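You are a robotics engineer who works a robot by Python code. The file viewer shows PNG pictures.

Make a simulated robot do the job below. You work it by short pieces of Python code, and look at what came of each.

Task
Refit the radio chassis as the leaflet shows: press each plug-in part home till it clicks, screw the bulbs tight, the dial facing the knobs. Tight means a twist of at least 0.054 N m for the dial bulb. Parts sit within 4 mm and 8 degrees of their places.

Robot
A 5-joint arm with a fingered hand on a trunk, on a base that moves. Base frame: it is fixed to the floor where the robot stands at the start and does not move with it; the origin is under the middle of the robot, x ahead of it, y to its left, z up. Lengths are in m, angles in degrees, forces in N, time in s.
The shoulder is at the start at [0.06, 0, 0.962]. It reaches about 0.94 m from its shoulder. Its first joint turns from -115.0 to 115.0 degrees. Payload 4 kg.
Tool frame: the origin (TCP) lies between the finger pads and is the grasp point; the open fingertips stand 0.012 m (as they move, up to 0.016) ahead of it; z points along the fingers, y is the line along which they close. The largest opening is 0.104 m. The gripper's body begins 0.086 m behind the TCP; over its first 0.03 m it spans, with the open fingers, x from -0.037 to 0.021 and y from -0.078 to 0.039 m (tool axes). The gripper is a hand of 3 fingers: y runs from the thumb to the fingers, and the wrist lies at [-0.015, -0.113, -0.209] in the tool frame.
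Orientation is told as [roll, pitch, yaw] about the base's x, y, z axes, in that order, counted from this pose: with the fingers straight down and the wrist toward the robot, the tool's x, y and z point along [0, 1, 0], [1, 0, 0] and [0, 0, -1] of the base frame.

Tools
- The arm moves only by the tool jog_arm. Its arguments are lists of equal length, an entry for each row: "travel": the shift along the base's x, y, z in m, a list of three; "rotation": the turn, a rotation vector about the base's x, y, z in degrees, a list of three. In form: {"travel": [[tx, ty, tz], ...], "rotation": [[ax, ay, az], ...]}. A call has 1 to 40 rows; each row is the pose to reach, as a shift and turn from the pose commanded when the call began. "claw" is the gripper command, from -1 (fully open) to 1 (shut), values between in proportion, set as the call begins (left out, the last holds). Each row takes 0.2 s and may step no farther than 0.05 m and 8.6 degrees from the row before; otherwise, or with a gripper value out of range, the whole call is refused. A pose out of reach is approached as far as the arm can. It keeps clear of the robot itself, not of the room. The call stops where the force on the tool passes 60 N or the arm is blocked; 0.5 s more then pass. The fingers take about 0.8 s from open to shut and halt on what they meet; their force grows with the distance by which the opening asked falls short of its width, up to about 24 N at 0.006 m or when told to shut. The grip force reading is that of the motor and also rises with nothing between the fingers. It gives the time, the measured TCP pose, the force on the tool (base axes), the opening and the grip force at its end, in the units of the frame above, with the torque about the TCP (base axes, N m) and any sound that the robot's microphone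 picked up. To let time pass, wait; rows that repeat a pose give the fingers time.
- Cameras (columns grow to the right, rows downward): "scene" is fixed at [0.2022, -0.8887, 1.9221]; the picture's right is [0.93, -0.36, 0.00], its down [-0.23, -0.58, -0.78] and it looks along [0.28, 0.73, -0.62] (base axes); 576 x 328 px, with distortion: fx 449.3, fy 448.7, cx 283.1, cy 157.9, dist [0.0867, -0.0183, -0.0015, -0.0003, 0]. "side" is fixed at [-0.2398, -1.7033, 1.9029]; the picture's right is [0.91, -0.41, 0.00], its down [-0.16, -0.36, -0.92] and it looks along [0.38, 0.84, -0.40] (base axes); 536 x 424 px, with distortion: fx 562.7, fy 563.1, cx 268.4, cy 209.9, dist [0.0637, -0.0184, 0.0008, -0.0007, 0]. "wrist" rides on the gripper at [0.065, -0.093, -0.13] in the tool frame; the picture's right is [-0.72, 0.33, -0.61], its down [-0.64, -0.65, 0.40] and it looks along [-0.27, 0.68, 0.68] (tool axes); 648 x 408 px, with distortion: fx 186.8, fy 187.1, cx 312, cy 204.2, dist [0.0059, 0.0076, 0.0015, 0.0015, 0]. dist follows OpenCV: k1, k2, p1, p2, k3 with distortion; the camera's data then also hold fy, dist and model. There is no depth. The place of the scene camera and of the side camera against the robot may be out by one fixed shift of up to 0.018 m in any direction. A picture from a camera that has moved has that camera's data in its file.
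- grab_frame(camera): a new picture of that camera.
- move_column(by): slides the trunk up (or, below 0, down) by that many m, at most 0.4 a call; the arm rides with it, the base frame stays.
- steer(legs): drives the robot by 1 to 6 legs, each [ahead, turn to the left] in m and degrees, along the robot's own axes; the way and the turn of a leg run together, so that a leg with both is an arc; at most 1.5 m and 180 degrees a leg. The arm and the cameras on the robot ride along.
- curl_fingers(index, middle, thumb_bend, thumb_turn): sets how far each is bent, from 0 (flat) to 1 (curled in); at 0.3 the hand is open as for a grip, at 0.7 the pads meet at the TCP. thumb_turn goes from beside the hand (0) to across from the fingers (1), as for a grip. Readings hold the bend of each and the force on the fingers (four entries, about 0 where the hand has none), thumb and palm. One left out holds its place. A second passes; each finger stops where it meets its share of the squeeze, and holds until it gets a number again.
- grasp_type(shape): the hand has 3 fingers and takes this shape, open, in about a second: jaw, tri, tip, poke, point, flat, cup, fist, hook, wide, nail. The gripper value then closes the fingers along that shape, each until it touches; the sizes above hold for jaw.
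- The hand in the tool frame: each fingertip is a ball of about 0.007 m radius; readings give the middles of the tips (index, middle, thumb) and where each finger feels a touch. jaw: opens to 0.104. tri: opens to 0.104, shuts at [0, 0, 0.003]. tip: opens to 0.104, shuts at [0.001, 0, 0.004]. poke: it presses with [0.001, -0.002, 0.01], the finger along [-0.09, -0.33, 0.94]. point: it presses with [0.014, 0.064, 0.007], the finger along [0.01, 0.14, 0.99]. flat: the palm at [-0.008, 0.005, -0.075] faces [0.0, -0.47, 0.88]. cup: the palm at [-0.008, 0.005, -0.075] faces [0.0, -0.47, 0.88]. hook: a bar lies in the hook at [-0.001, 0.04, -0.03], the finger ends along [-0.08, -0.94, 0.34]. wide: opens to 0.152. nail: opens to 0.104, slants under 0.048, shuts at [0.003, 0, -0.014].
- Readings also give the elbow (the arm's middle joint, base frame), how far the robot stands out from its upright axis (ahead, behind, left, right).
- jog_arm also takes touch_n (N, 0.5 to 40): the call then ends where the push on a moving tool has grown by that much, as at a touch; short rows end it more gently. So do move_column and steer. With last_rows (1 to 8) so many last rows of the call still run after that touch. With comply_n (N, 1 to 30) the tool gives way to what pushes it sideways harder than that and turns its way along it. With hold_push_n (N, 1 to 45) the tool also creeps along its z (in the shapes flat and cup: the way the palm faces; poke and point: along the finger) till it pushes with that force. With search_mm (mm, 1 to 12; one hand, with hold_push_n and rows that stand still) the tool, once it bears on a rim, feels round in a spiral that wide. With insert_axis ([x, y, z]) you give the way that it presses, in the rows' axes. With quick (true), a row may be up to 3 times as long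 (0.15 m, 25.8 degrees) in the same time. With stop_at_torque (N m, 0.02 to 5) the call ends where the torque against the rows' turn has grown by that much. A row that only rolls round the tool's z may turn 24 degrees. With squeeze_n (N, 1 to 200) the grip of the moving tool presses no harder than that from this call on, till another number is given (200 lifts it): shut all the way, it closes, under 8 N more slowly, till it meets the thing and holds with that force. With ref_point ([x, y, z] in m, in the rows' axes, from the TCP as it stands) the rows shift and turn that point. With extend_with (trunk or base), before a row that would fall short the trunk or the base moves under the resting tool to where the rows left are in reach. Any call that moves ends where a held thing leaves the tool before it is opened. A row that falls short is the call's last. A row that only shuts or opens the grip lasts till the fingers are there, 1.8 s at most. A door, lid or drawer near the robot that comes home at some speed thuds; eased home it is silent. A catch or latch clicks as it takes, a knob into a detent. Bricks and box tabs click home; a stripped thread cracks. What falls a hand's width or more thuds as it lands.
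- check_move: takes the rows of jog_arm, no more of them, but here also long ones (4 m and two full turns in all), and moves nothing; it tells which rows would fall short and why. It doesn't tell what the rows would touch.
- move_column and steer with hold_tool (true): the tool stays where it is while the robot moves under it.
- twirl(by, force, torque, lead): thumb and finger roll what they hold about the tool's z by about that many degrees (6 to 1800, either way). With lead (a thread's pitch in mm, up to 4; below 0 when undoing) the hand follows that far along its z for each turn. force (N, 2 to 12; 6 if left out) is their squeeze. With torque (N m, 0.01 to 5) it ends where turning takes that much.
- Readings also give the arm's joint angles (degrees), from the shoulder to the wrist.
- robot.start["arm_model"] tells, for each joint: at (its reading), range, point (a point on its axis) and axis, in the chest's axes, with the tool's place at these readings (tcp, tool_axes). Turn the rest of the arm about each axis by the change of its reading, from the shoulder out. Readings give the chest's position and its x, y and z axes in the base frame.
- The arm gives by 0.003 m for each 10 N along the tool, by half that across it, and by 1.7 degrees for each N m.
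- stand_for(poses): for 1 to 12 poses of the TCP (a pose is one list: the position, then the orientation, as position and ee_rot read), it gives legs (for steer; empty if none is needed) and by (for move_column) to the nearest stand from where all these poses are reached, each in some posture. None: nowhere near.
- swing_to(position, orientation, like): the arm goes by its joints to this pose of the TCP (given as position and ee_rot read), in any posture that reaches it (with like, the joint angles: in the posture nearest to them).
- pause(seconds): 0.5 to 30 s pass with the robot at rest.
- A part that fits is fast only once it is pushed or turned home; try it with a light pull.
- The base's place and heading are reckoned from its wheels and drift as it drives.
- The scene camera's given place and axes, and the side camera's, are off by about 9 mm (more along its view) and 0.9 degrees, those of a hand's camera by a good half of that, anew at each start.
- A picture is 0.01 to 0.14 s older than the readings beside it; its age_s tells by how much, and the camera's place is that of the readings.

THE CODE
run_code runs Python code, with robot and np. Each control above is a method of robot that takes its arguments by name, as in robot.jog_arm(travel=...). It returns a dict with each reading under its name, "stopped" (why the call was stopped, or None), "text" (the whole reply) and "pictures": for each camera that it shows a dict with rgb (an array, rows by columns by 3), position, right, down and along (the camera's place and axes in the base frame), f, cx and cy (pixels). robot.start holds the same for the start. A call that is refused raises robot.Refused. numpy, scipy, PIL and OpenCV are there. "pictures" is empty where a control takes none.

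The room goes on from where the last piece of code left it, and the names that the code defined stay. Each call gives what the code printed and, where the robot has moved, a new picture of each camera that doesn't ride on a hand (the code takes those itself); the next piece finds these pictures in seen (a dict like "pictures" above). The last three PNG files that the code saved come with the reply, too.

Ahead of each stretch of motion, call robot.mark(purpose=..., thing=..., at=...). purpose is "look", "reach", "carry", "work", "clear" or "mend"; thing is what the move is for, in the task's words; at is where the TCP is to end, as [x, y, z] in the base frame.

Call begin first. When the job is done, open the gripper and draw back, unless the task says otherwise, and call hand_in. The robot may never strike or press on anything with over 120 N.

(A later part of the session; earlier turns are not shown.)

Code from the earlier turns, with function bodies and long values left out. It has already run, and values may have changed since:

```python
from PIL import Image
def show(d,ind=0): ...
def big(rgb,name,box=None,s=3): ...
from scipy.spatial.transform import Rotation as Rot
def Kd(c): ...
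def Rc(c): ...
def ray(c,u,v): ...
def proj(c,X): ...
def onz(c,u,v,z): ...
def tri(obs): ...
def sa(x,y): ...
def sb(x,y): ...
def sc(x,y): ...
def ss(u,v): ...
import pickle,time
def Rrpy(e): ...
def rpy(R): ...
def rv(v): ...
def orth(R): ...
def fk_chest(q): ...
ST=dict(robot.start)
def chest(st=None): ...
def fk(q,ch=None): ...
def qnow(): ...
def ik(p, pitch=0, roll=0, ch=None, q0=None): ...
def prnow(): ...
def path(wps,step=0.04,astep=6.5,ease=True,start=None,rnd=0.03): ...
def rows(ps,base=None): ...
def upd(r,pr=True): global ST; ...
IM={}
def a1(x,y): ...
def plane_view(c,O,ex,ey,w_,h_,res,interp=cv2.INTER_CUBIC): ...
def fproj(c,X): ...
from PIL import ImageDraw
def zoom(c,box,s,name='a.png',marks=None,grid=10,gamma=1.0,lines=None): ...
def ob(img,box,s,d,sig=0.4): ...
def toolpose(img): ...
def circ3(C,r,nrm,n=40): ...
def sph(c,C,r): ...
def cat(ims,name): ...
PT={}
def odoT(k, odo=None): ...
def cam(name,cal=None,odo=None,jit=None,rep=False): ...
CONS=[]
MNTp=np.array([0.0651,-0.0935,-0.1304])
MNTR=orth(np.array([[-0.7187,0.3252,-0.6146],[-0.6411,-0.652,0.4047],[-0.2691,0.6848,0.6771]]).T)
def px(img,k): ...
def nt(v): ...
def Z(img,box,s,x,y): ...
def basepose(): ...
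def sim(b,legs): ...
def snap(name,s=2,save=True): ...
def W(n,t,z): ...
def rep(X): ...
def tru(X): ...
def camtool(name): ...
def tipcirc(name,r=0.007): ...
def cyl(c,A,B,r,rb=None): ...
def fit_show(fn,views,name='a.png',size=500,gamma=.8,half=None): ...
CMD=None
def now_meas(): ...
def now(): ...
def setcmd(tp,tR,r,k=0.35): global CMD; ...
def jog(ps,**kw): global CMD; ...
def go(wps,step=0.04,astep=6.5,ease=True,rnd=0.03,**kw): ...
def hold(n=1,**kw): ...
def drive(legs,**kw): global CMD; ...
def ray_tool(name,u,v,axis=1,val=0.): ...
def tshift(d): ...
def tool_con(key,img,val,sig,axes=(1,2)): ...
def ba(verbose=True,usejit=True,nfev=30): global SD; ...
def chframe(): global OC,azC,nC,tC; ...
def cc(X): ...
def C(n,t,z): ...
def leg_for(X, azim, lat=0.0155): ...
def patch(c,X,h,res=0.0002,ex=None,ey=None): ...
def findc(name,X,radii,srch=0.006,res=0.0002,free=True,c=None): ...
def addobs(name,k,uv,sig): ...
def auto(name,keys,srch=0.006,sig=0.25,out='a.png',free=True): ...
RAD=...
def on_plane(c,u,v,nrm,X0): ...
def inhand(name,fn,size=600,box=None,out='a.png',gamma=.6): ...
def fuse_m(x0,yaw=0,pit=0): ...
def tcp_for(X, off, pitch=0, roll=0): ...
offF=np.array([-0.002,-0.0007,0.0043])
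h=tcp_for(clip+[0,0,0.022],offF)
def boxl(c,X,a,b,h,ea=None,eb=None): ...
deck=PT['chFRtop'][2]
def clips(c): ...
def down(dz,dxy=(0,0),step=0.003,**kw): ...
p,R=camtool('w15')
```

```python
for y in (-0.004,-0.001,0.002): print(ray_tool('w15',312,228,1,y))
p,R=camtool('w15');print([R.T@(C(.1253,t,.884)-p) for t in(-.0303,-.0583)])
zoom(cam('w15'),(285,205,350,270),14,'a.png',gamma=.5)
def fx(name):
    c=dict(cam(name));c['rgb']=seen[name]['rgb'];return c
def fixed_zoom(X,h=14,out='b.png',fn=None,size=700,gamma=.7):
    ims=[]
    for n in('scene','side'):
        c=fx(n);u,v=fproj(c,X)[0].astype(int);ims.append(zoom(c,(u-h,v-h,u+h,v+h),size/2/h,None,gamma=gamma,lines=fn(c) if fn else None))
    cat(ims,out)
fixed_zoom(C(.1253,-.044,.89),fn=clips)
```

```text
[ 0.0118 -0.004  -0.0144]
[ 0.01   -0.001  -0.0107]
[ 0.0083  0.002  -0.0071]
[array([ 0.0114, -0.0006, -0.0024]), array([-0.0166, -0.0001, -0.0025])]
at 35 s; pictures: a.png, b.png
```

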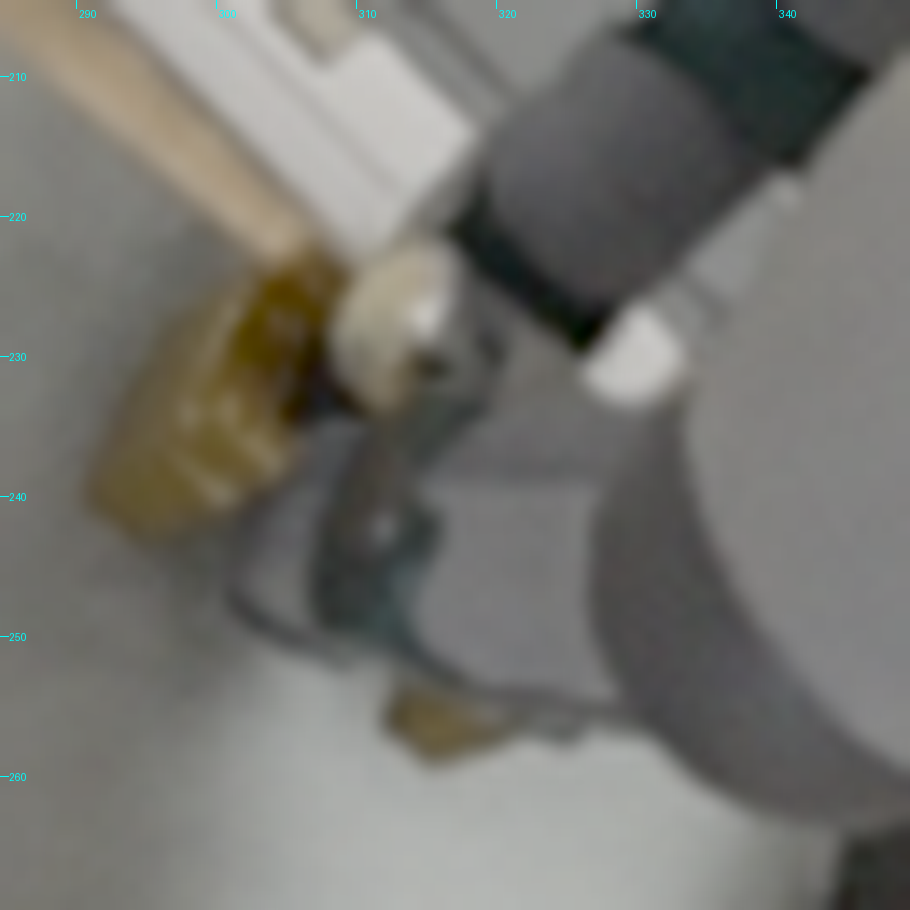

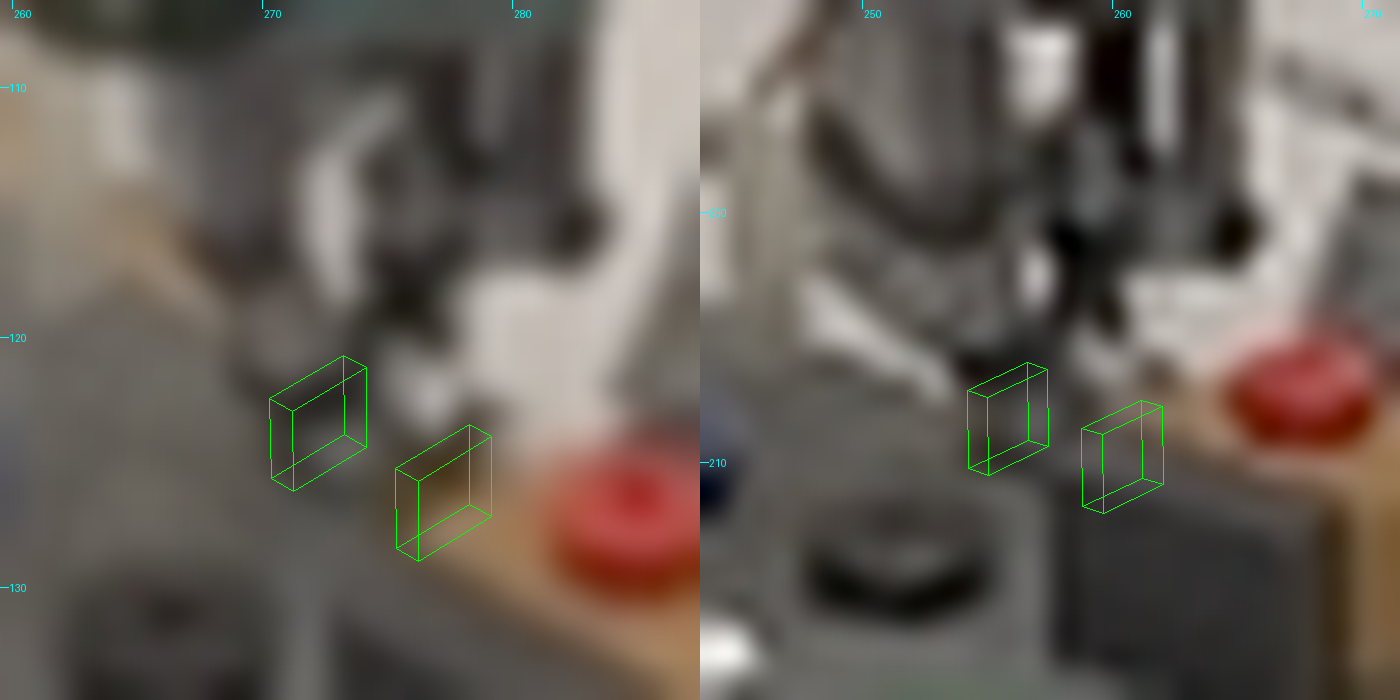

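```python
robot.mark(purpose='mend',thing='fuse',at=tshift([0.002,0,-0.002]).tolist())
p,R=now();jog([(tshift([0.001,0.0005,-0.001]),R),(tshift([0.002,0.001,-0.002]),R)],claw=0.93,squeeze_n=3)
print(ST['fingertips'])
c=snap('w16',save=False);p,R=camtool('w16');print(cc(p))
zoom(cam('w16'),(280,205,345,270),14,'a.png',gamma=.5,lines=clips(cam('w16'))[:6]);
```

```text
t 35.5 p [0.7222, 0.4802, 0.8836] e [0.1, 0.0, 23.4] F [0.4, 0.4, -1.1] T [-0.02, 0.0, -0.01] w 0.0018 g 0.1 ff [0.0, 0.0, 0.0, 0.1, 0.1, 0.0] stop None ["joints allow a turn about the tool's z of: [0.0, 0.0]"]
[[0.0015, 0.008, 0.0036], [-0.0087, -0.0044, -0.0519], [-0.0007, -0.0089, 0.0024]]
[ 0.1264 -0.0407  0.8846]
at 36 s; pictures: scene, side, a.png
```

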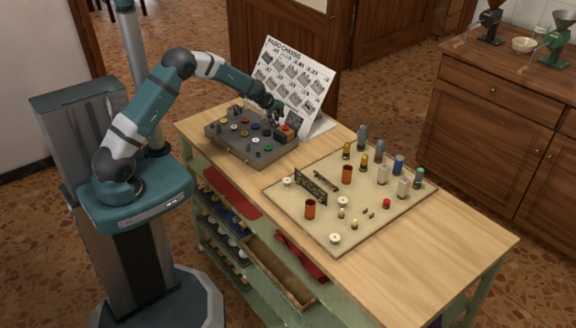

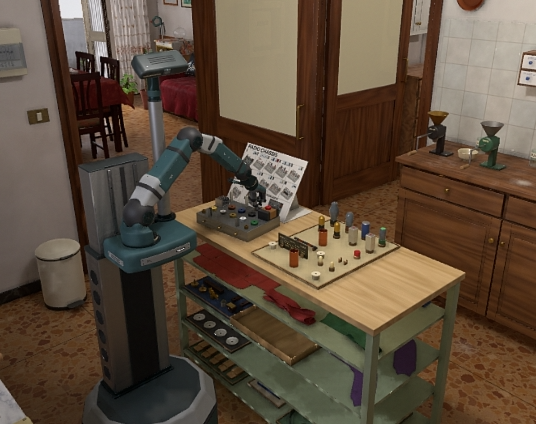

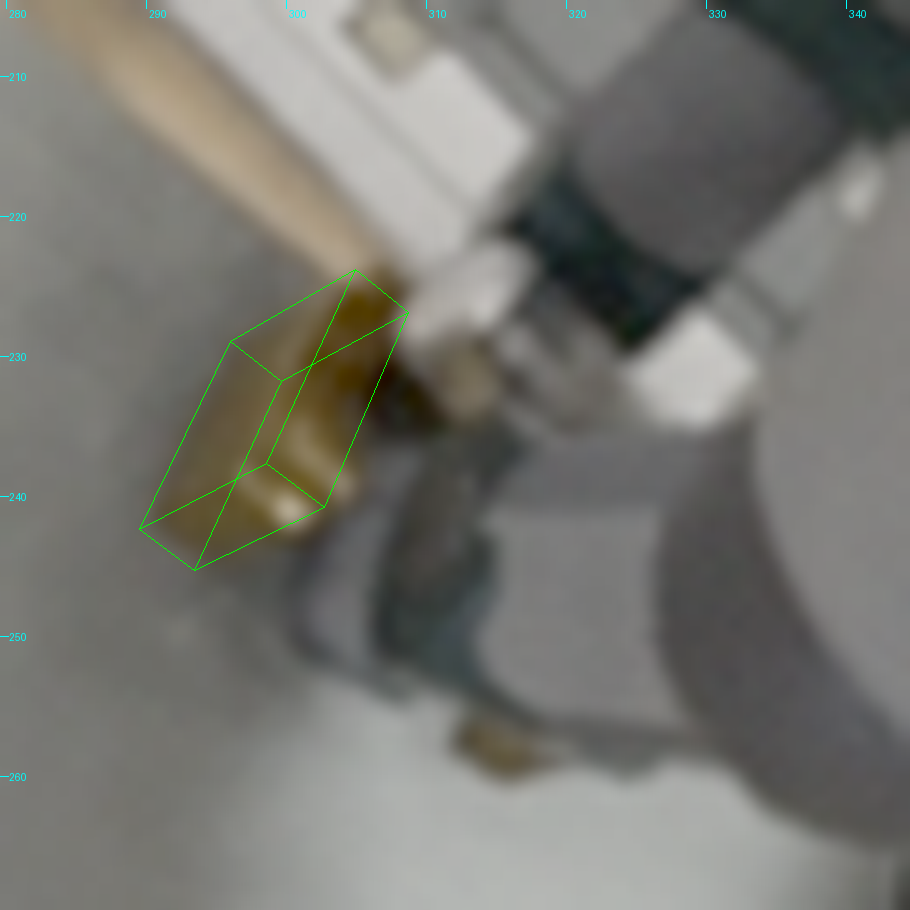

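```python
c=snap('w17',save=False);p,R=camtool('w17');print(cc(p))
i1=zoom(cam('w17'),(295,212,335,252),19,None,gamma=.5);i2=zoom(cam('w15'),(295,212,335,252),19,None,gamma=.5);cat([i1,i2],'a.png')
fixed_zoom(C(.1253,-.044,.89),h=12,gamma=.6)
for y in (-0.004,-0.001,0.002): print(ray_tool('w17',312.5,228,1,y))
print([R.T@(C(.1253,t,.884)-p) for t in(-.0303,-.0583)])
```

```text
[ 0.1264 -0.0407  0.8846]
[ 0.0115 -0.004  -0.0148]
[ 0.0098 -0.001  -0.0112]
[ 0.008   0.002  -0.0076]
[array([ 0.0104, -0.0013,  0.0006]), array([-0.0176, -0.0008,  0.0005])]
at 36 s; pictures: a.png, b.png
```

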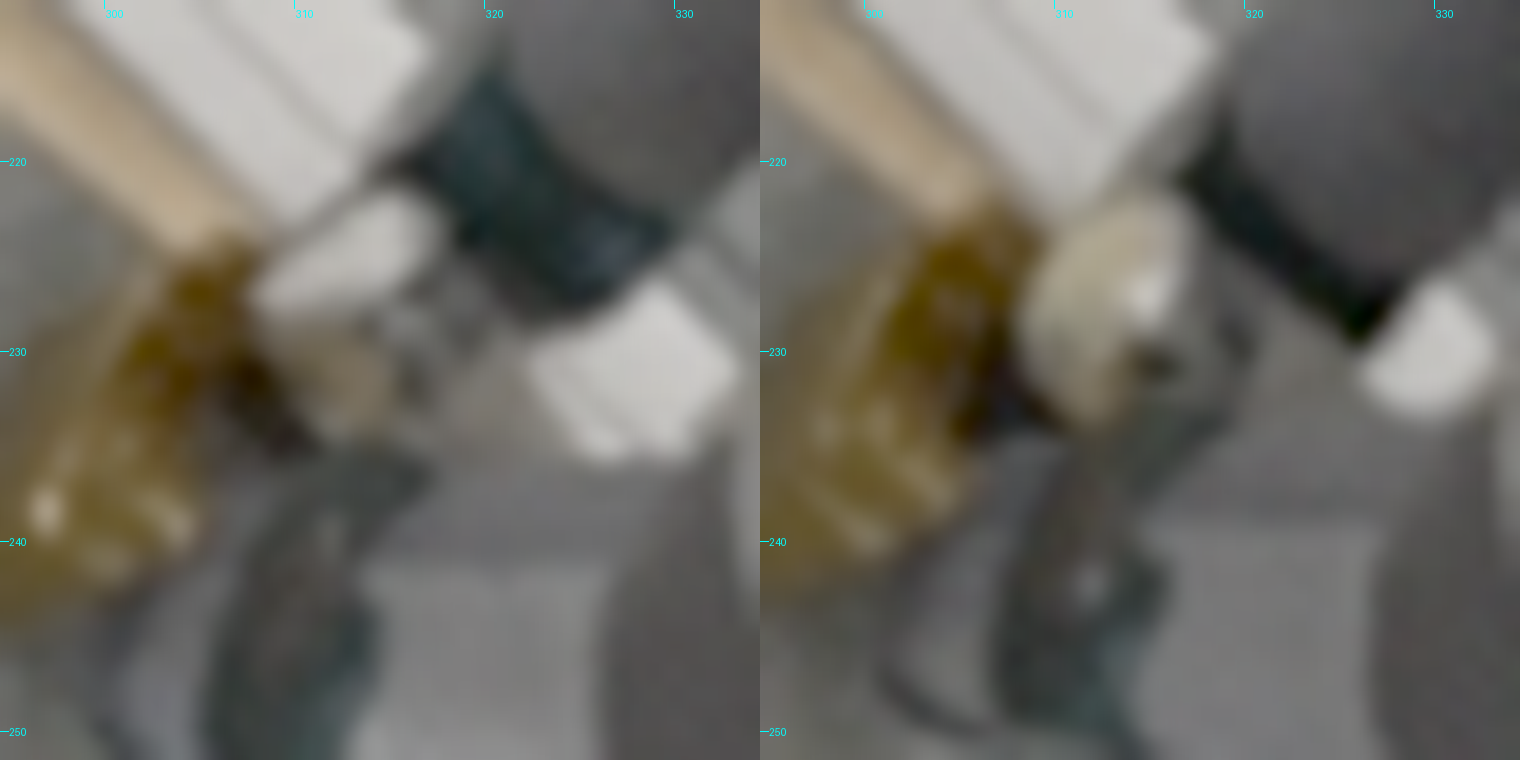

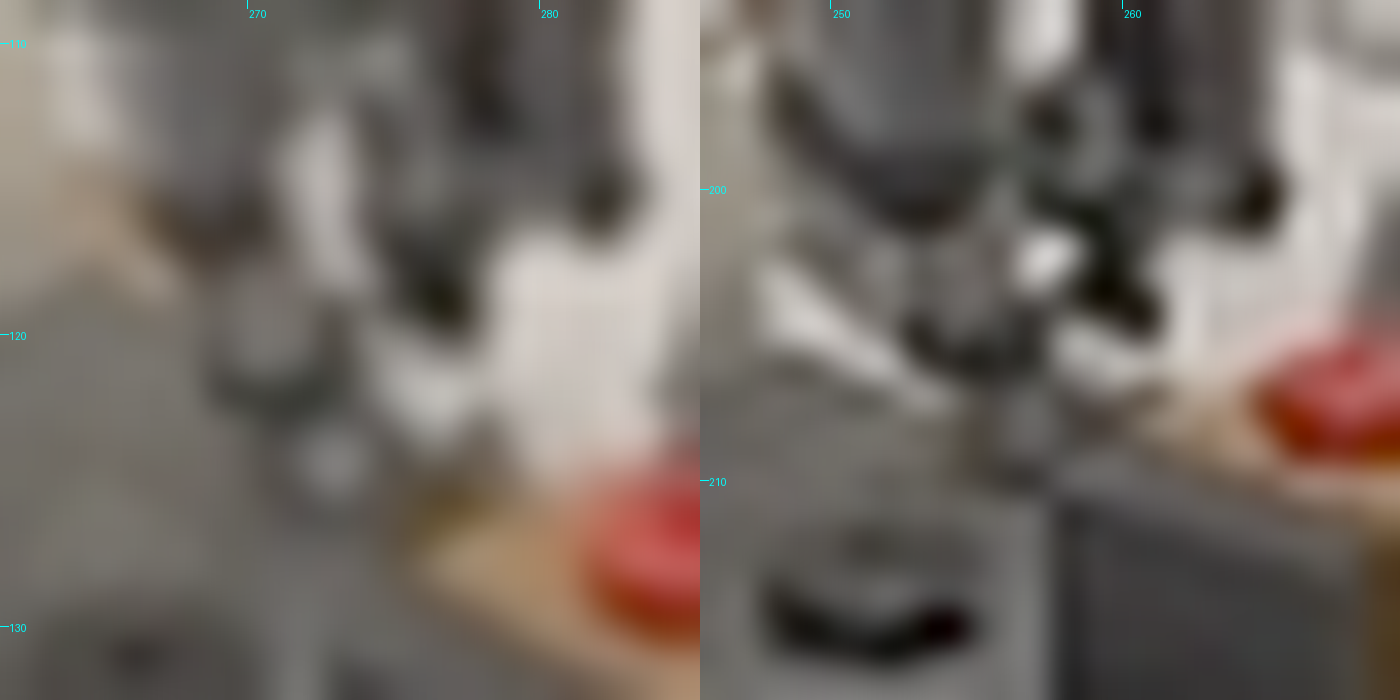

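```python
p,R=now();jog([(tshift([0.0005,0,0.0015]),R),(tshift([0.001,0,0.003]),R),(tshift([0.0015,-0.0003,0.004]),R)])
print(ST['fingertips'])
c=snap('w18',save=False);p,R=camtool('w18');print(cc(p))
zoom(cam('w18'),(285,205,340,260),16,'a.png',gamma=.5,lines=clips(cam('w18'))[:6]);
for y in (-0.004,-0.001,0.002): print(ray_tool('w18',312.5,228,1,y))
print([R.T@(C(.1253,t,.884)-p) for t in(-.0303,-.0583)])
```

```text
t 36.8 p [0.723, 0.4816, 0.8832] e [0.2, 0.0, 23.4] F [0.8, -1.8, 1.3] T [0.04, 0.0, -0.01] w 0.0044 g 0.1 ff [1.9, 0.0, 0.0, 0.0, 0.7, 0.0] stop None ['touch: [[0.0039, 0.0112, 0.0121], -, [0.006, -0.0114, -0.0011]]', "joints allow a turn about the tool's z of: [0.0, 0.0]"]
[[0.001, 0.009, 0.0048], [-0.0097, -0.0044, -0.0465], [-0.0016, -0.0106, 0.0027]]
[ 0.1263 -0.0382  0.8821]
[ 0.0115 -0.004  -0.0148]
[ 0.0098 -0.001  -0.0112]
[ 0.008   0.002  -0.0076]
[array([ 0.0079, -0.0012, -0.0019]), array([-0.0201, -0.0007, -0.002 ])]
at 37 s; pictures: scene, side, a.png
```

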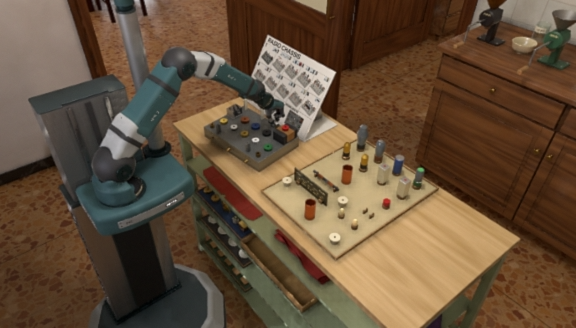

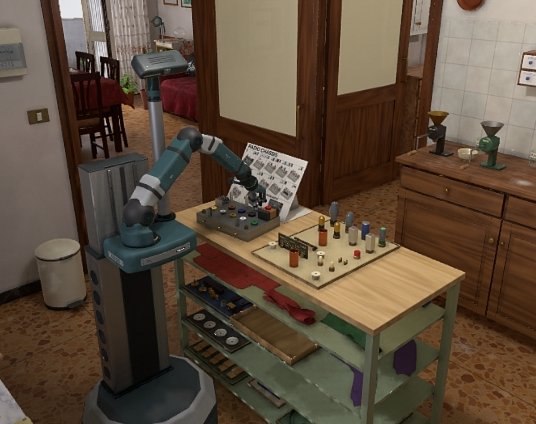

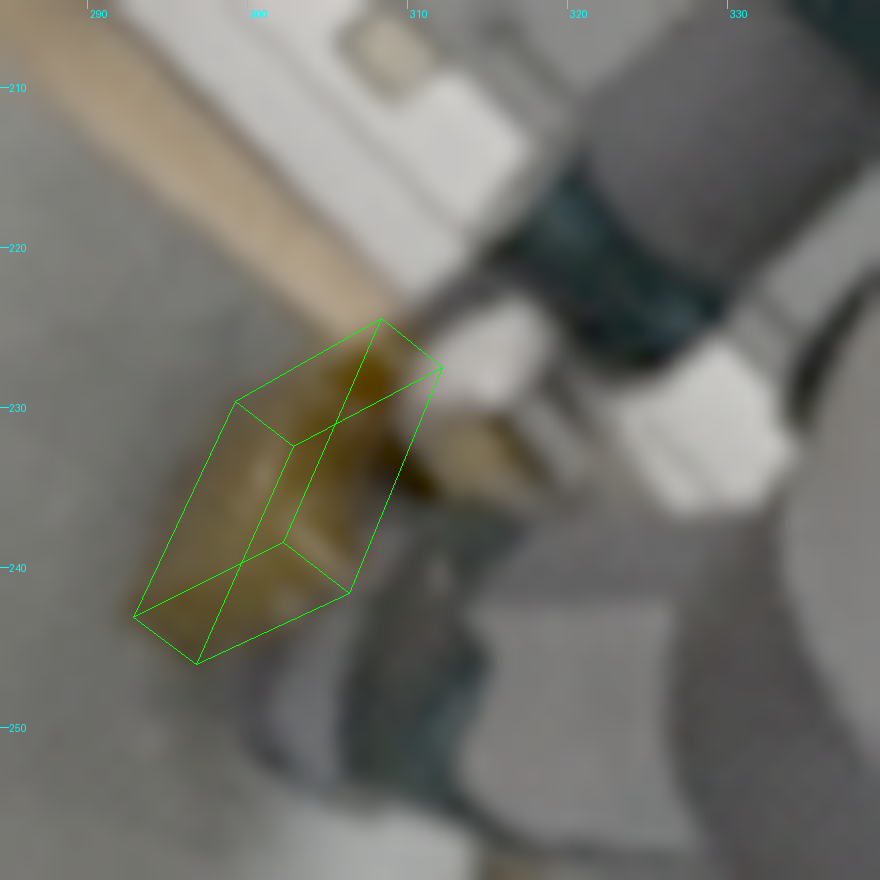

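```python
p,R=now();jog([(tshift([-0.001,0,-0.0005]),R),(tshift([-0.002,0,-0.001]),R)],claw=0.8)
time.sleep(0.4)
print(ST['fingertips'])
c=snap('w19',save=False);p,R=camtool('w19');print(cc(p))
zoom(cam('w19'),(285,205,340,260),16,'a.png',gamma=.5,lines=clips(cam('w19'))[:6]);
fixed_zoom(C(.1253,-.044,.89),h=12,gamma=.6)
```

```text
t 37.6 p [0.7234, 0.4809, 0.8823] e [0.1, 0.1, 23.4] F [1.0, 0.4, 0.9] T [0.01, -0.01, 0.02] w 0.0125 g 0.7 ff [1.1, 0.0, 0.0, 0.0, 0.8, 0.1] stop None ['touch: [[0.0001, 0.016, 0.0121], -, [0.0054, -0.016, 0.008]]', "joints allow a turn about the tool's z of: [0.0, 0.0]"]
[[0.0002, 0.0146, 0.004], [-0.0097, -0.0044, -0.0465], [0.0017, -0.0138, 0.003]]
[ 0.1278 -0.0403  0.8812]
at 38 s; pictures: scene, side, a.png, b.png
```

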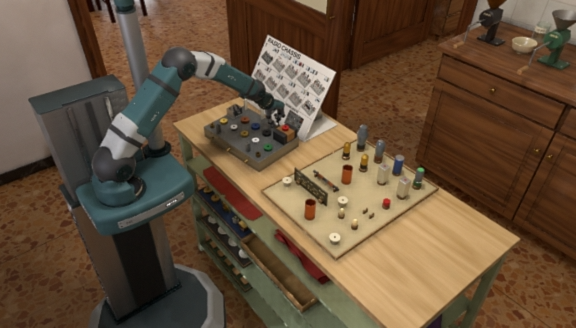

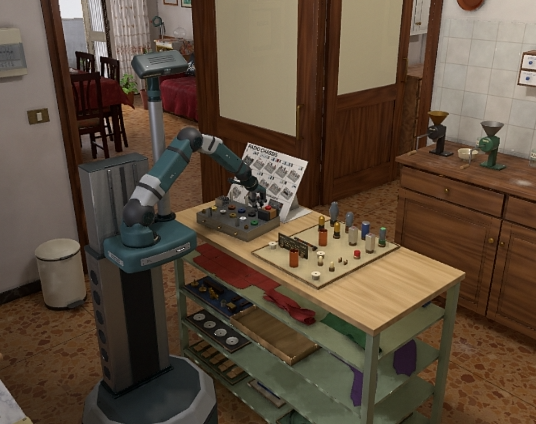

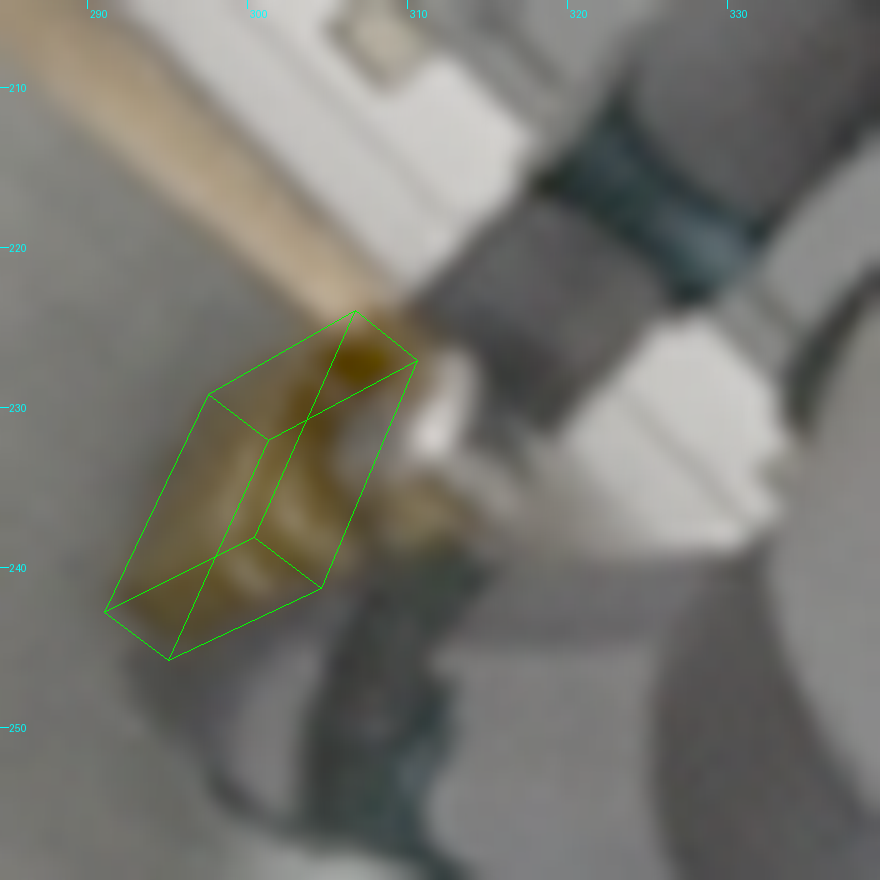

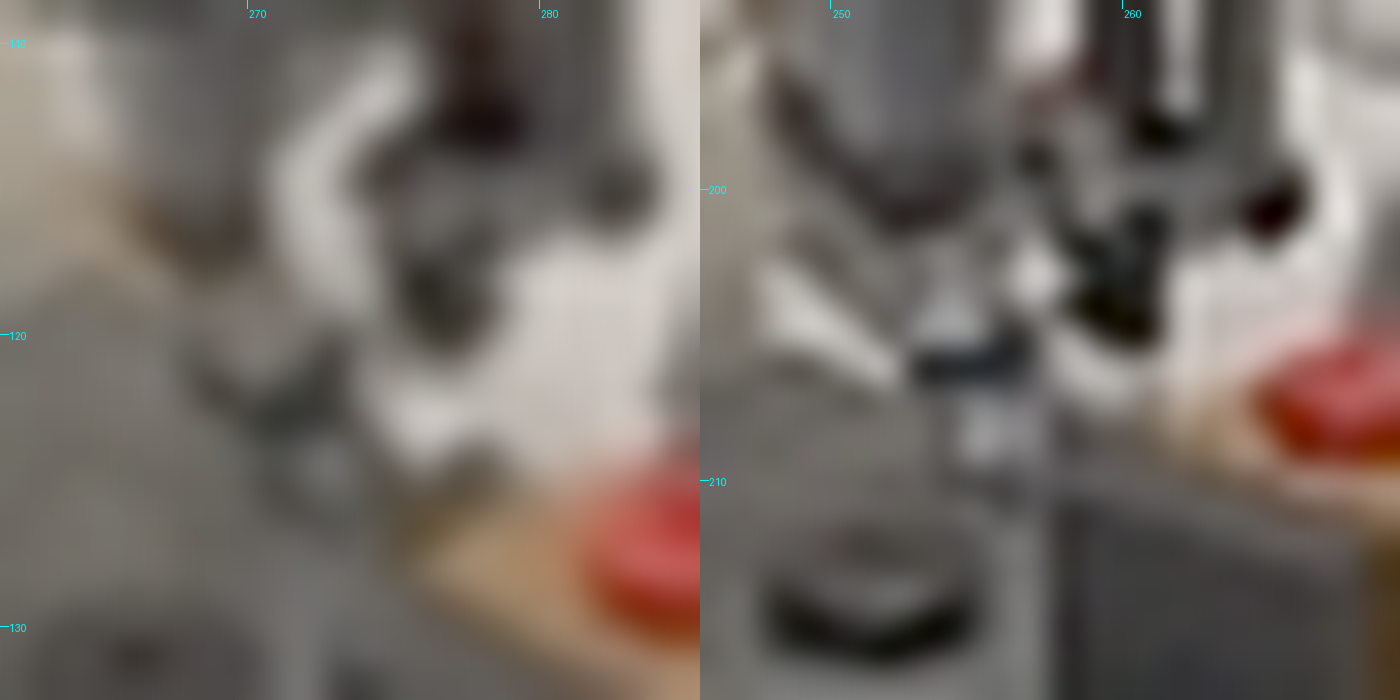

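```python
p,R=now();jog([(p+[0,0,d],R) for d in (.003,.008,.016,.026,.03)],claw=0.72)
c=snap('w20',save=False);p,R=camtool('w20');print(cc(p))
def fuseC(t0,z,n0=.1253): return lambda c:cyl(c,C(n0,t0+.019,z),C(n0,t0-.019,z),.005)
cat([zoom(cam('w20'),(270,220,320,270),15,None,gamma=.5),zoom(cam('w20'),(270,220,320,270),15,None,gamma=.5,lines=clips(cam('w20'))[:6]+fuseC(-.049,.888)(cam('w20')))],'a.png')
fixed_zoom(C(.1253,-.044,.89),h=12,gamma=.6,fn=fuseC(-.049,.888))
```

```text
t 39.0 p [0.7199, 0.4802, 0.9125] e [0.1, 0.1, 23.4] F [-0.5, 0.4, -0.4] T [-0.01, 0.03, -0.05] w 0.0134 g 0.0 ff [0.1, 0.0, 0.0, 0.0, 0.1, 0.1] stop None ["joints allow a turn about the tool's z of: [0.0, 0.0]"]
[ 0.1259 -0.0403  0.911 ]
at 39 s; pictures: scene, side, a.png, b.png
```

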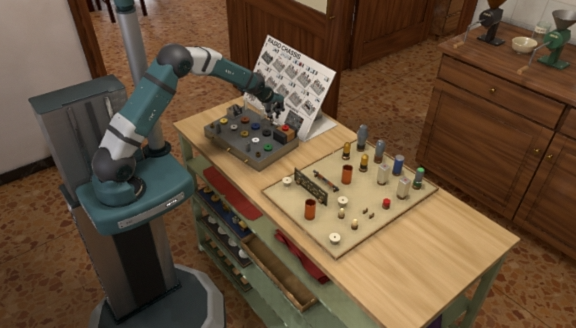

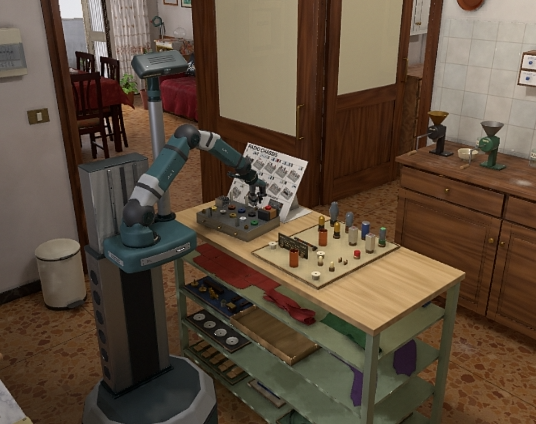

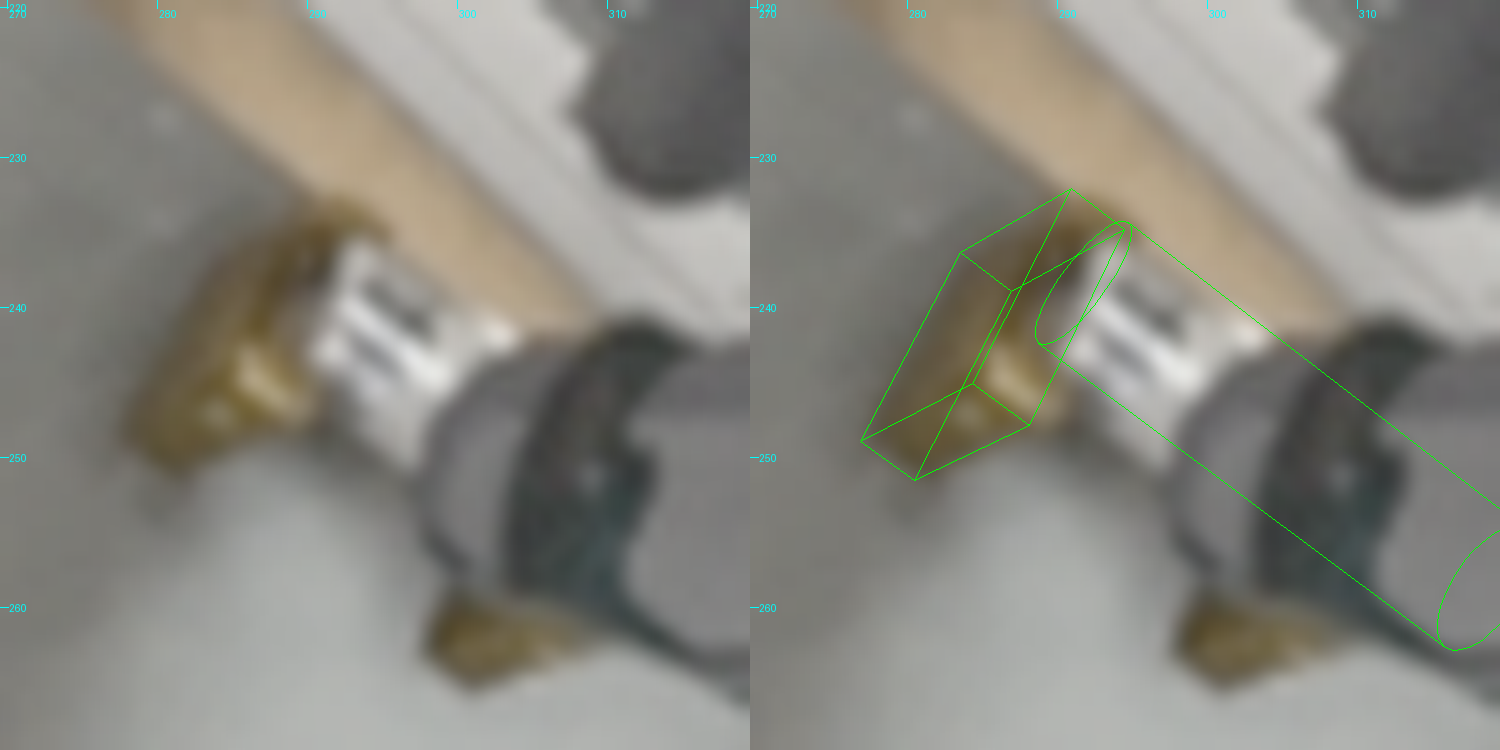

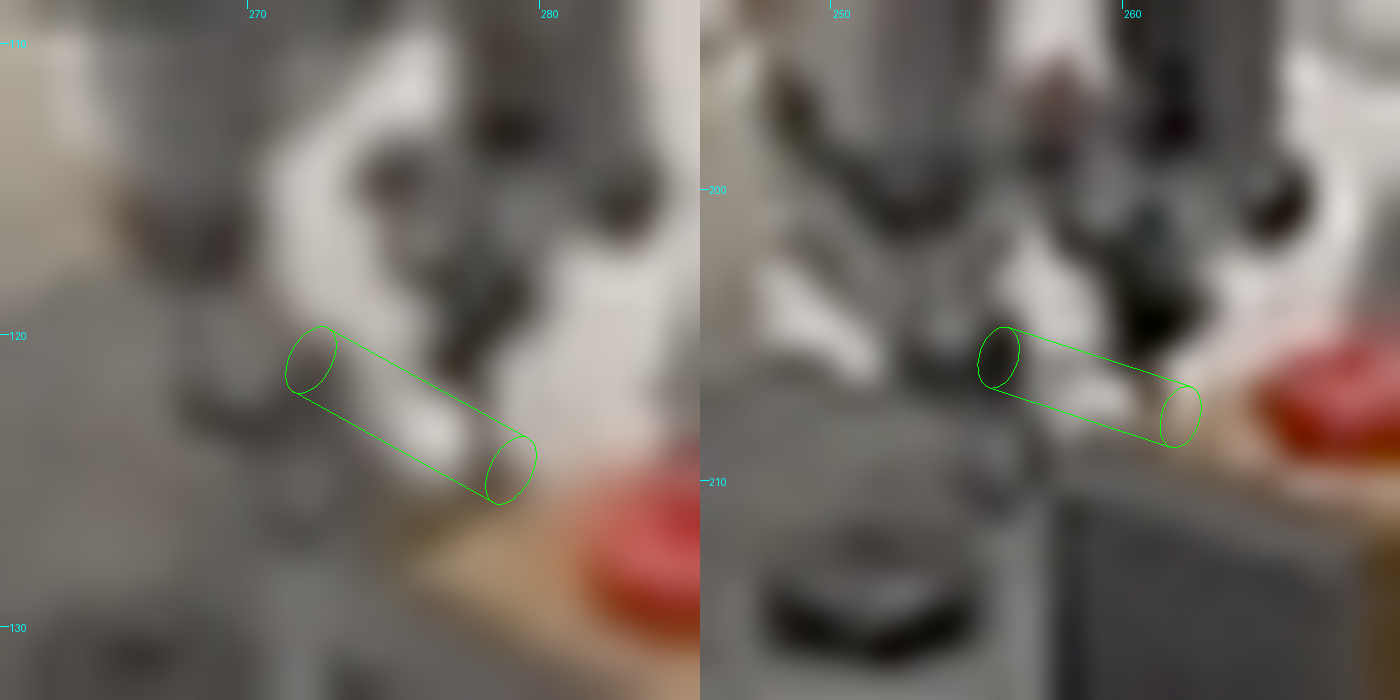

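```python
D=[];A=[]
for n,c in IM.items():
    if 'st' in c and n not in('w2','w14'):
        R=Rc(c)@MNTR.T;D.append(R.T@(c['position']-np.array(c['st']['position'])))
D=np.array(D);print(D.mean(0),D.std(0),MNTp)
MNTp=D.mean(0)
CONS.pop();tool_con('fuse','w10',[-0.0007,0.0045],0.0008)
def touch_con(key,img,tp,sig):
    c=IM[img];Rr=Rc(c)@MNTR.T;pr=(np.array(c['position'])-Rr@MNTp+np.array(c['st']['position']))/2;z=(pr+Rr@tp)[2];print('touch z',z)
    CONS.append(lambda p:(p[key][2]-z)/sig)
touch_con('chFRtop','w18',np.array([0.0039,0.0112,0.0121]),.0012);touch_con('chFRtop','w19',np.array([0.0001,0.016,0.0121]),.0012)
ba();chframe();deck=PT['chFRtop'][2];print(deck)
g=tcp_for(C(.1253,-.0475,deck+0.0188),[0.0005,-0.0007,0.0038])
robot.mark(purpose='mend',thing='fuse',at=g.tolist())
go([g],step=0.008)
r=hold(1,claw=1,squeeze_n=3);print(ST['fingertips'])
c=snap('w21',save=False);p,R=camtool('w21');print(cc(p))
def clips(c): return boxl(c,C(.1253,-.0303,deck),.0085,.0025,.0157)+boxl(c,C(.1253,-.0583,deck),.0085,.0025,.0157)
zoom(cam('w21'),(280,210,330,260),15,'a.png',gamma=.5,lines=clips(cam('w21'))[:6]+fuseC(-.049,deck+.0188)(cam('w21')));
```

```text
[ 0.0648 -0.0938 -0.1301] [0.0006 0.0008 0.0007] [ 0.0651 -0.0935 -0.1304]
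touch z 0.870702481482345
touch z 0.8698023430049262
cost 44.0 432 192 wrist [-0.0029  0.0011 -0.0098 -0.1004 -0.1982  0.2752] [0.0008 0.0008 0.0012 0.1357 0.0953 0.102 ]
odo [-0.0093 -0.0007  1.0512] [0.001  0.0016 0.13  ]
0.8697880732111004
t 40.4 p [0.7261, 0.4727, 0.8913] e [-0.2, 0.0, 23.0] F [-0.2, 1.3, 0.9] T [-0.02, -0.01, -0.02] w 0.0129 g 0.1 ff [0.0, 0.0, 0.0, 0.0, 1.7, 0.0] stop None ['touch: [-, -, [-0.0024, -0.01, 0.0043]]', "joints allow a turn about the tool's z of: [0.0, 0.0]"]
t 41.4 p [0.7257, 0.473, 0.8918] e [-0.2, 0.0, 23.0] F [-1.0, 0.8, 0.1] T [0.0, 0.01, -0.02] w 0.0042 g 2.9 ff [2.5, 0.0, 0.0, 0.0, 4.1, 0.0] stop None ['mean force: [-0.98, 0.26, 0.63]', 'touch: [[0.0019, 0.0013, 0.0052], -, [-0.0009, -0.0096, 0.0037]]', "joints allow a turn about the tool's z of: [0.0, 0.0]"]
[[0.0011, 0.006, 0.0047], [-0.0092, -0.0039, -0.0519], [0.0, -0.0152, 0.0031]]
[ 0.1277 -0.0491  0.8909]
at 41 s; pictures: scene, side, a.png
```

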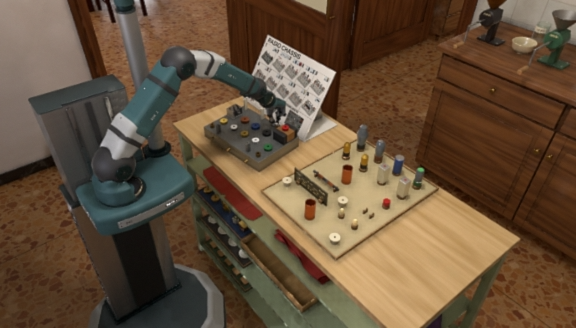

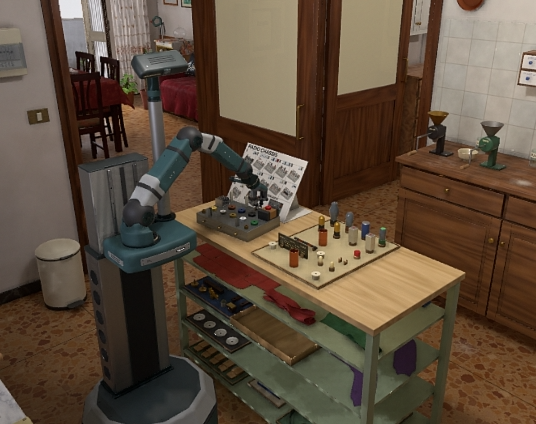

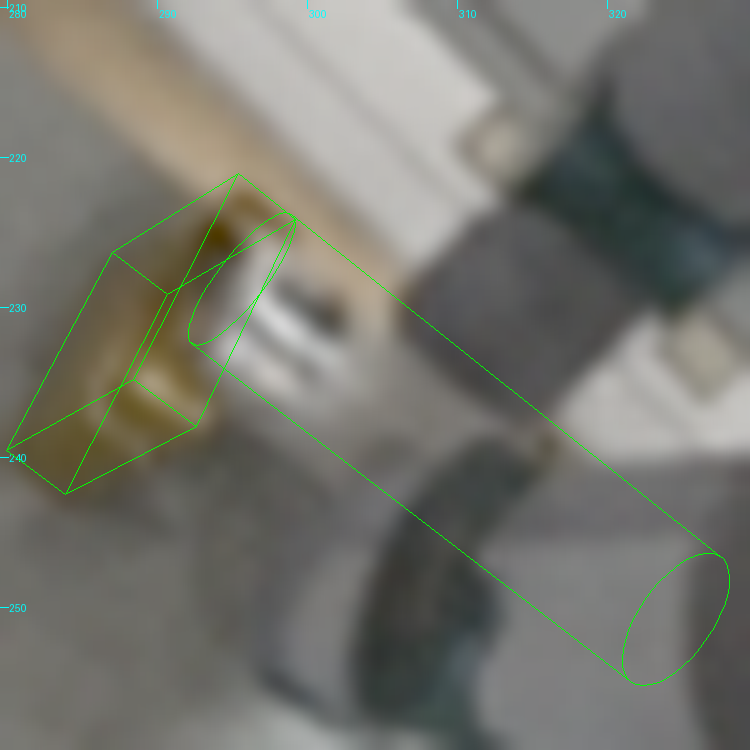

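```python
def setcmd(tp,tR,r,k=0.35):
    global CMD
    p,R=now_meas()
    if r['stopped'] is None:
        if np.linalg.norm(r['force'])>2.5: k=0
        if k and np.linalg.norm(p-tp)>0.005: CMD=None;return
        CMD=(tp+k*np.clip(p-tp,-.002,.002),Rot.from_rotvec(k*Rot.from_matrix(R@tR.T).as_rotvec()).as_matrix()@tR)
    else: CMD=None
p,R=now()
go([p+tC*0.0050-nC*0.0025],step=0.002)
print(ST['fingertips'])
c=snap('w22',save=False);p,R=camtool('w22');print(cc(p))
zoom(cam('w22'),(280,210,330,260),15,'a.png',gamma=.5,lines=clips(cam('w22'))[:6]+fuseC(-.0443,deck+.0175,.1245)(cam('w22')));
```

```text
t 42.7 p [0.724, 0.4753, 0.8908] e [-0.1, 0.0, 23.2] F [1.8, -2.3, 1.7] T [-0.02, -0.04, -0.02] w 0.0035 g 2.9 ff [3.5, 0.0, 0.0, 0.0, 3.0, 0.0] stop None ['touch: [[0.0009, 0.0019, 0.0046], -, [-0.0016, -0.0075, 0.0035]]', "joints allow a turn about the tool's z of: [0.0, 0.0]", 'heard: snap']
[[0.0005, 0.0077, 0.0049], [-0.0099, -0.0033, -0.0529], [-0.0012, -0.0135, 0.0034]]
[ 0.1271 -0.0446  0.8912]
at 43 s; pictures: scene, side, a.png
```

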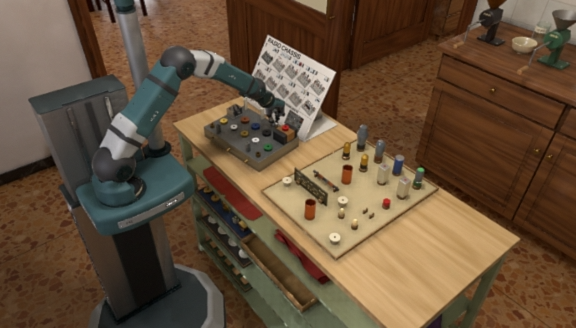

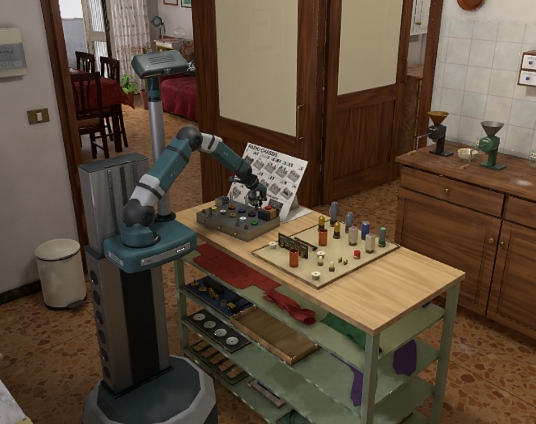

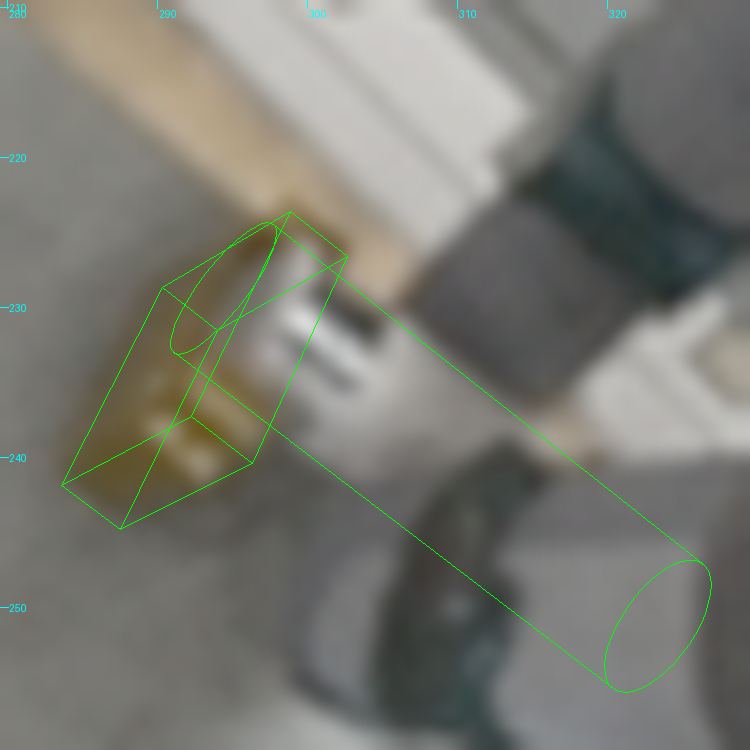

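```python
robot.mark(purpose='work',thing='fuse',at=(now()[0]+[0,0,.003]).tolist())
p,R=now();p2=p-tC*0.001+[0,0,0.003]
jog([(p+(p2-p)*.5,R),(p2,R),(p2,R),(p2,R)])
c=snap('w23',save=False)
robot.mark(purpose='clear',thing='fuse',at=(p+[0,0,.085]).tolist())
hold(1,claw=0.55)
go([p+[0,0,0.085]],step=0.025)
c=snap('w24',save=False);p,R=camtool('w24');print(cc(p))
cat([zoom(cam('w23'),(280,210,330,260),12,None,gamma=.5,lines=clips(cam('w23'))[:6]),zoom(cam('w24'),(245,230,295,280),12,None,gamma=.5),zoom(cam('w24'),(245,230,295,280),12,None,gamma=.5,lines=clips(cam('w24'))+fuseC(-.0443,deck+.0175,.1245)(cam('w24')))],'a.png')
```

```text
t 43.6 p [0.723, 0.4762, 0.8938] e [-0.1, 0.1, 23.3] F [0.3, 0.0, -1.1] T [-0.03, -0.01, -0.01] w 0.0036 g 3.1 ff [2.3, 0.0, 0.0, 0.0, 2.3, 0.0] stop None ['mean force: [0.97, -0.73, -1.54]', 'touch: [[0.0003, 0.0026, 0.0051], -, [-0.0012, -0.0083, 0.0064]]', "joints allow a turn about the tool's z of: [0.0, 0.0]"]
t 44.8 p [0.723, 0.4762, 0.8942] e [-0.1, 0.0, 23.3] F [0.3, -0.2, 0.7] T [-0.01, 0.01, -0.02] w 0.0215 g 0.0 ff [0.0, 0.0, 0.0, 0.0, 0.0, 0.0] stop None ['mean force: [0.02, -0.04, -0.1]', "joints allow a turn about the tool's z of: [0.0, 0.0]"]
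t 46.2 p [0.7204, 0.4756, 0.977] e [0.0, 0.0, 23.3] F [-1.0, -0.1, 0.1] T [0.01, -0.02, 0.0] w 0.0215 g 0.0 ff [0.1, 0.0, 0.0, 0.0, 0.0, 0.0] stop None ["joints allow a turn about the tool's z of: [0.0, 0.0]"]
[ 0.1243 -0.0435  0.9763]
at 46 s; pictures: scene, side, a.png
```

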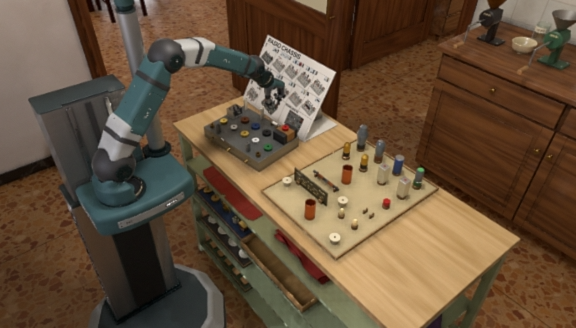

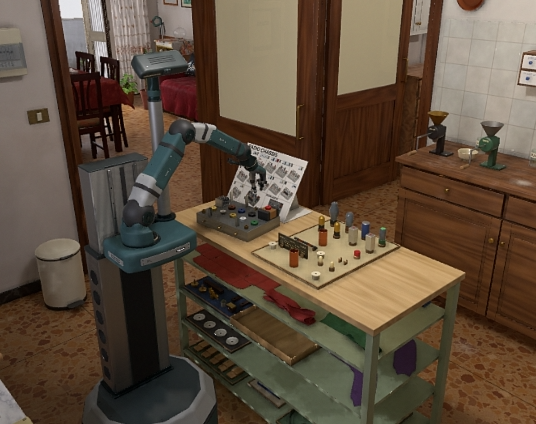

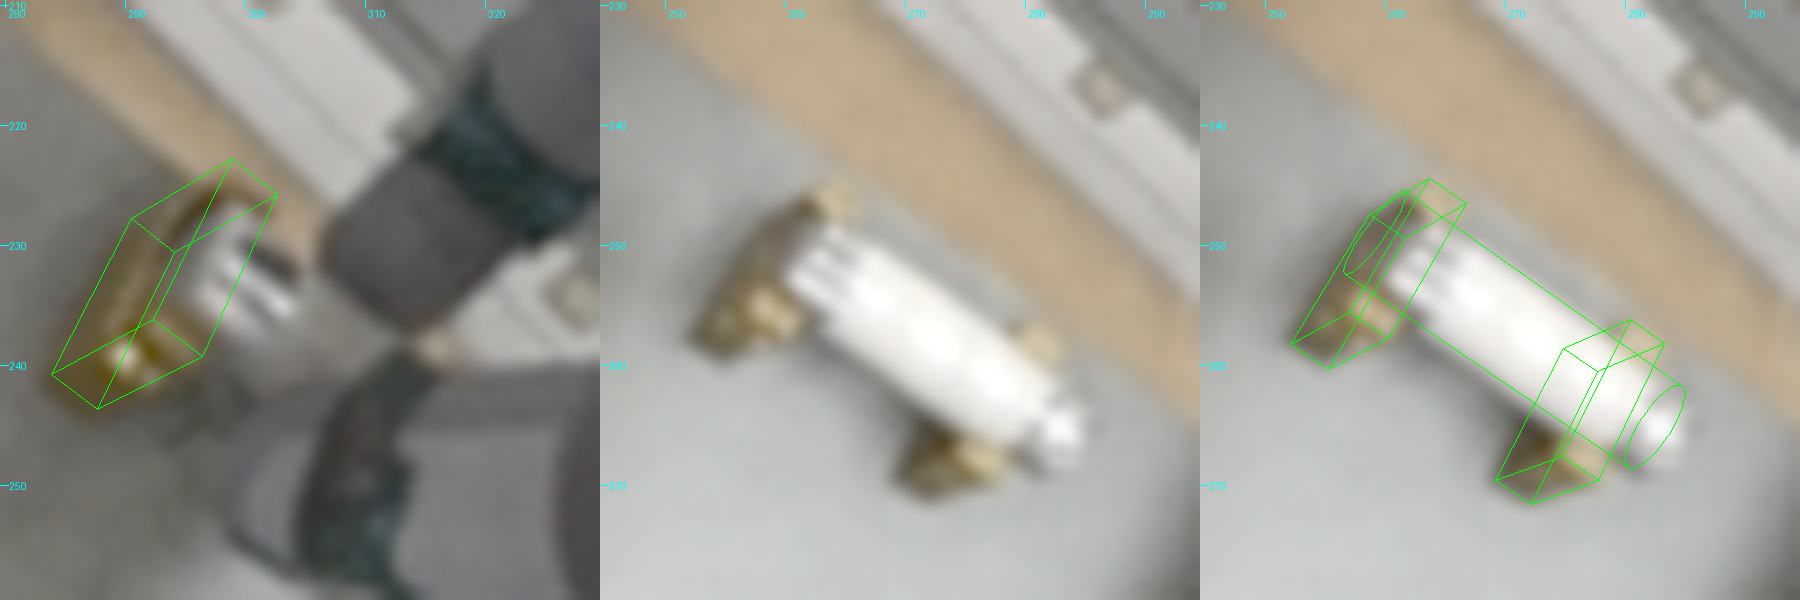

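```python
auto('w24',['brown','blue','black'],out=None,srch=.002);ba(False);chframe();deck=PT['chFRtop'][2]
def pv(name,X,h=0.03,res=0.00008,ex=None,ey=None,gamma=.8,grid=0.005,rgbc=None):
    c=rgbc or cam(name);im,ex,ey=patch(c,X,h,res,ex,ey);I=Image.fromarray((255*(im/255.)**gamma).astype(np.uint8));d=ImageDraw.Draw(I);n=im.shape[0]
    for g in np.arange(-int(h/grid),int(h/grid)+1):
        x=(g*grid+h)/res-.5;col=(255,0,255) if g==0 else (0,255,255)
        d.line([(x,0),(x,10)],fill=col);d.text((x+2,10),str(int(round(g*grid*1000))),fill=col);d.line([(0,x),(10,x)],fill=col);d.text((12,x-5),str(int(round(g*grid*1000))),fill=col)
        for g2 in np.arange(-int(h/grid),int(h/grid)+1):
            y=(g2*grid+h)/res-.5;d.ellipse([x-1,y-1,x+1,y+1],fill=(255,0,255) if g==0 or g2==0 else (0,200,255))
    return I
cat([pv('w24',C(.1253,-.0443,deck+.0175),ex=-tC,ey=-nC),pv('w3',PT['fuse'])],'a.png')
```

```text
brown d(mm) [0.4 1.1] r [ 4.1 17.5] [141.9 244.4]
blue d(mm) [0.2 1. ] r [ 4.1 18. ] [201.7 279.2]
black d(mm) [-0.   0.7] r [ 3.8 17.7] [252.8 309.5]
at 46 s; pictures: a.png
```

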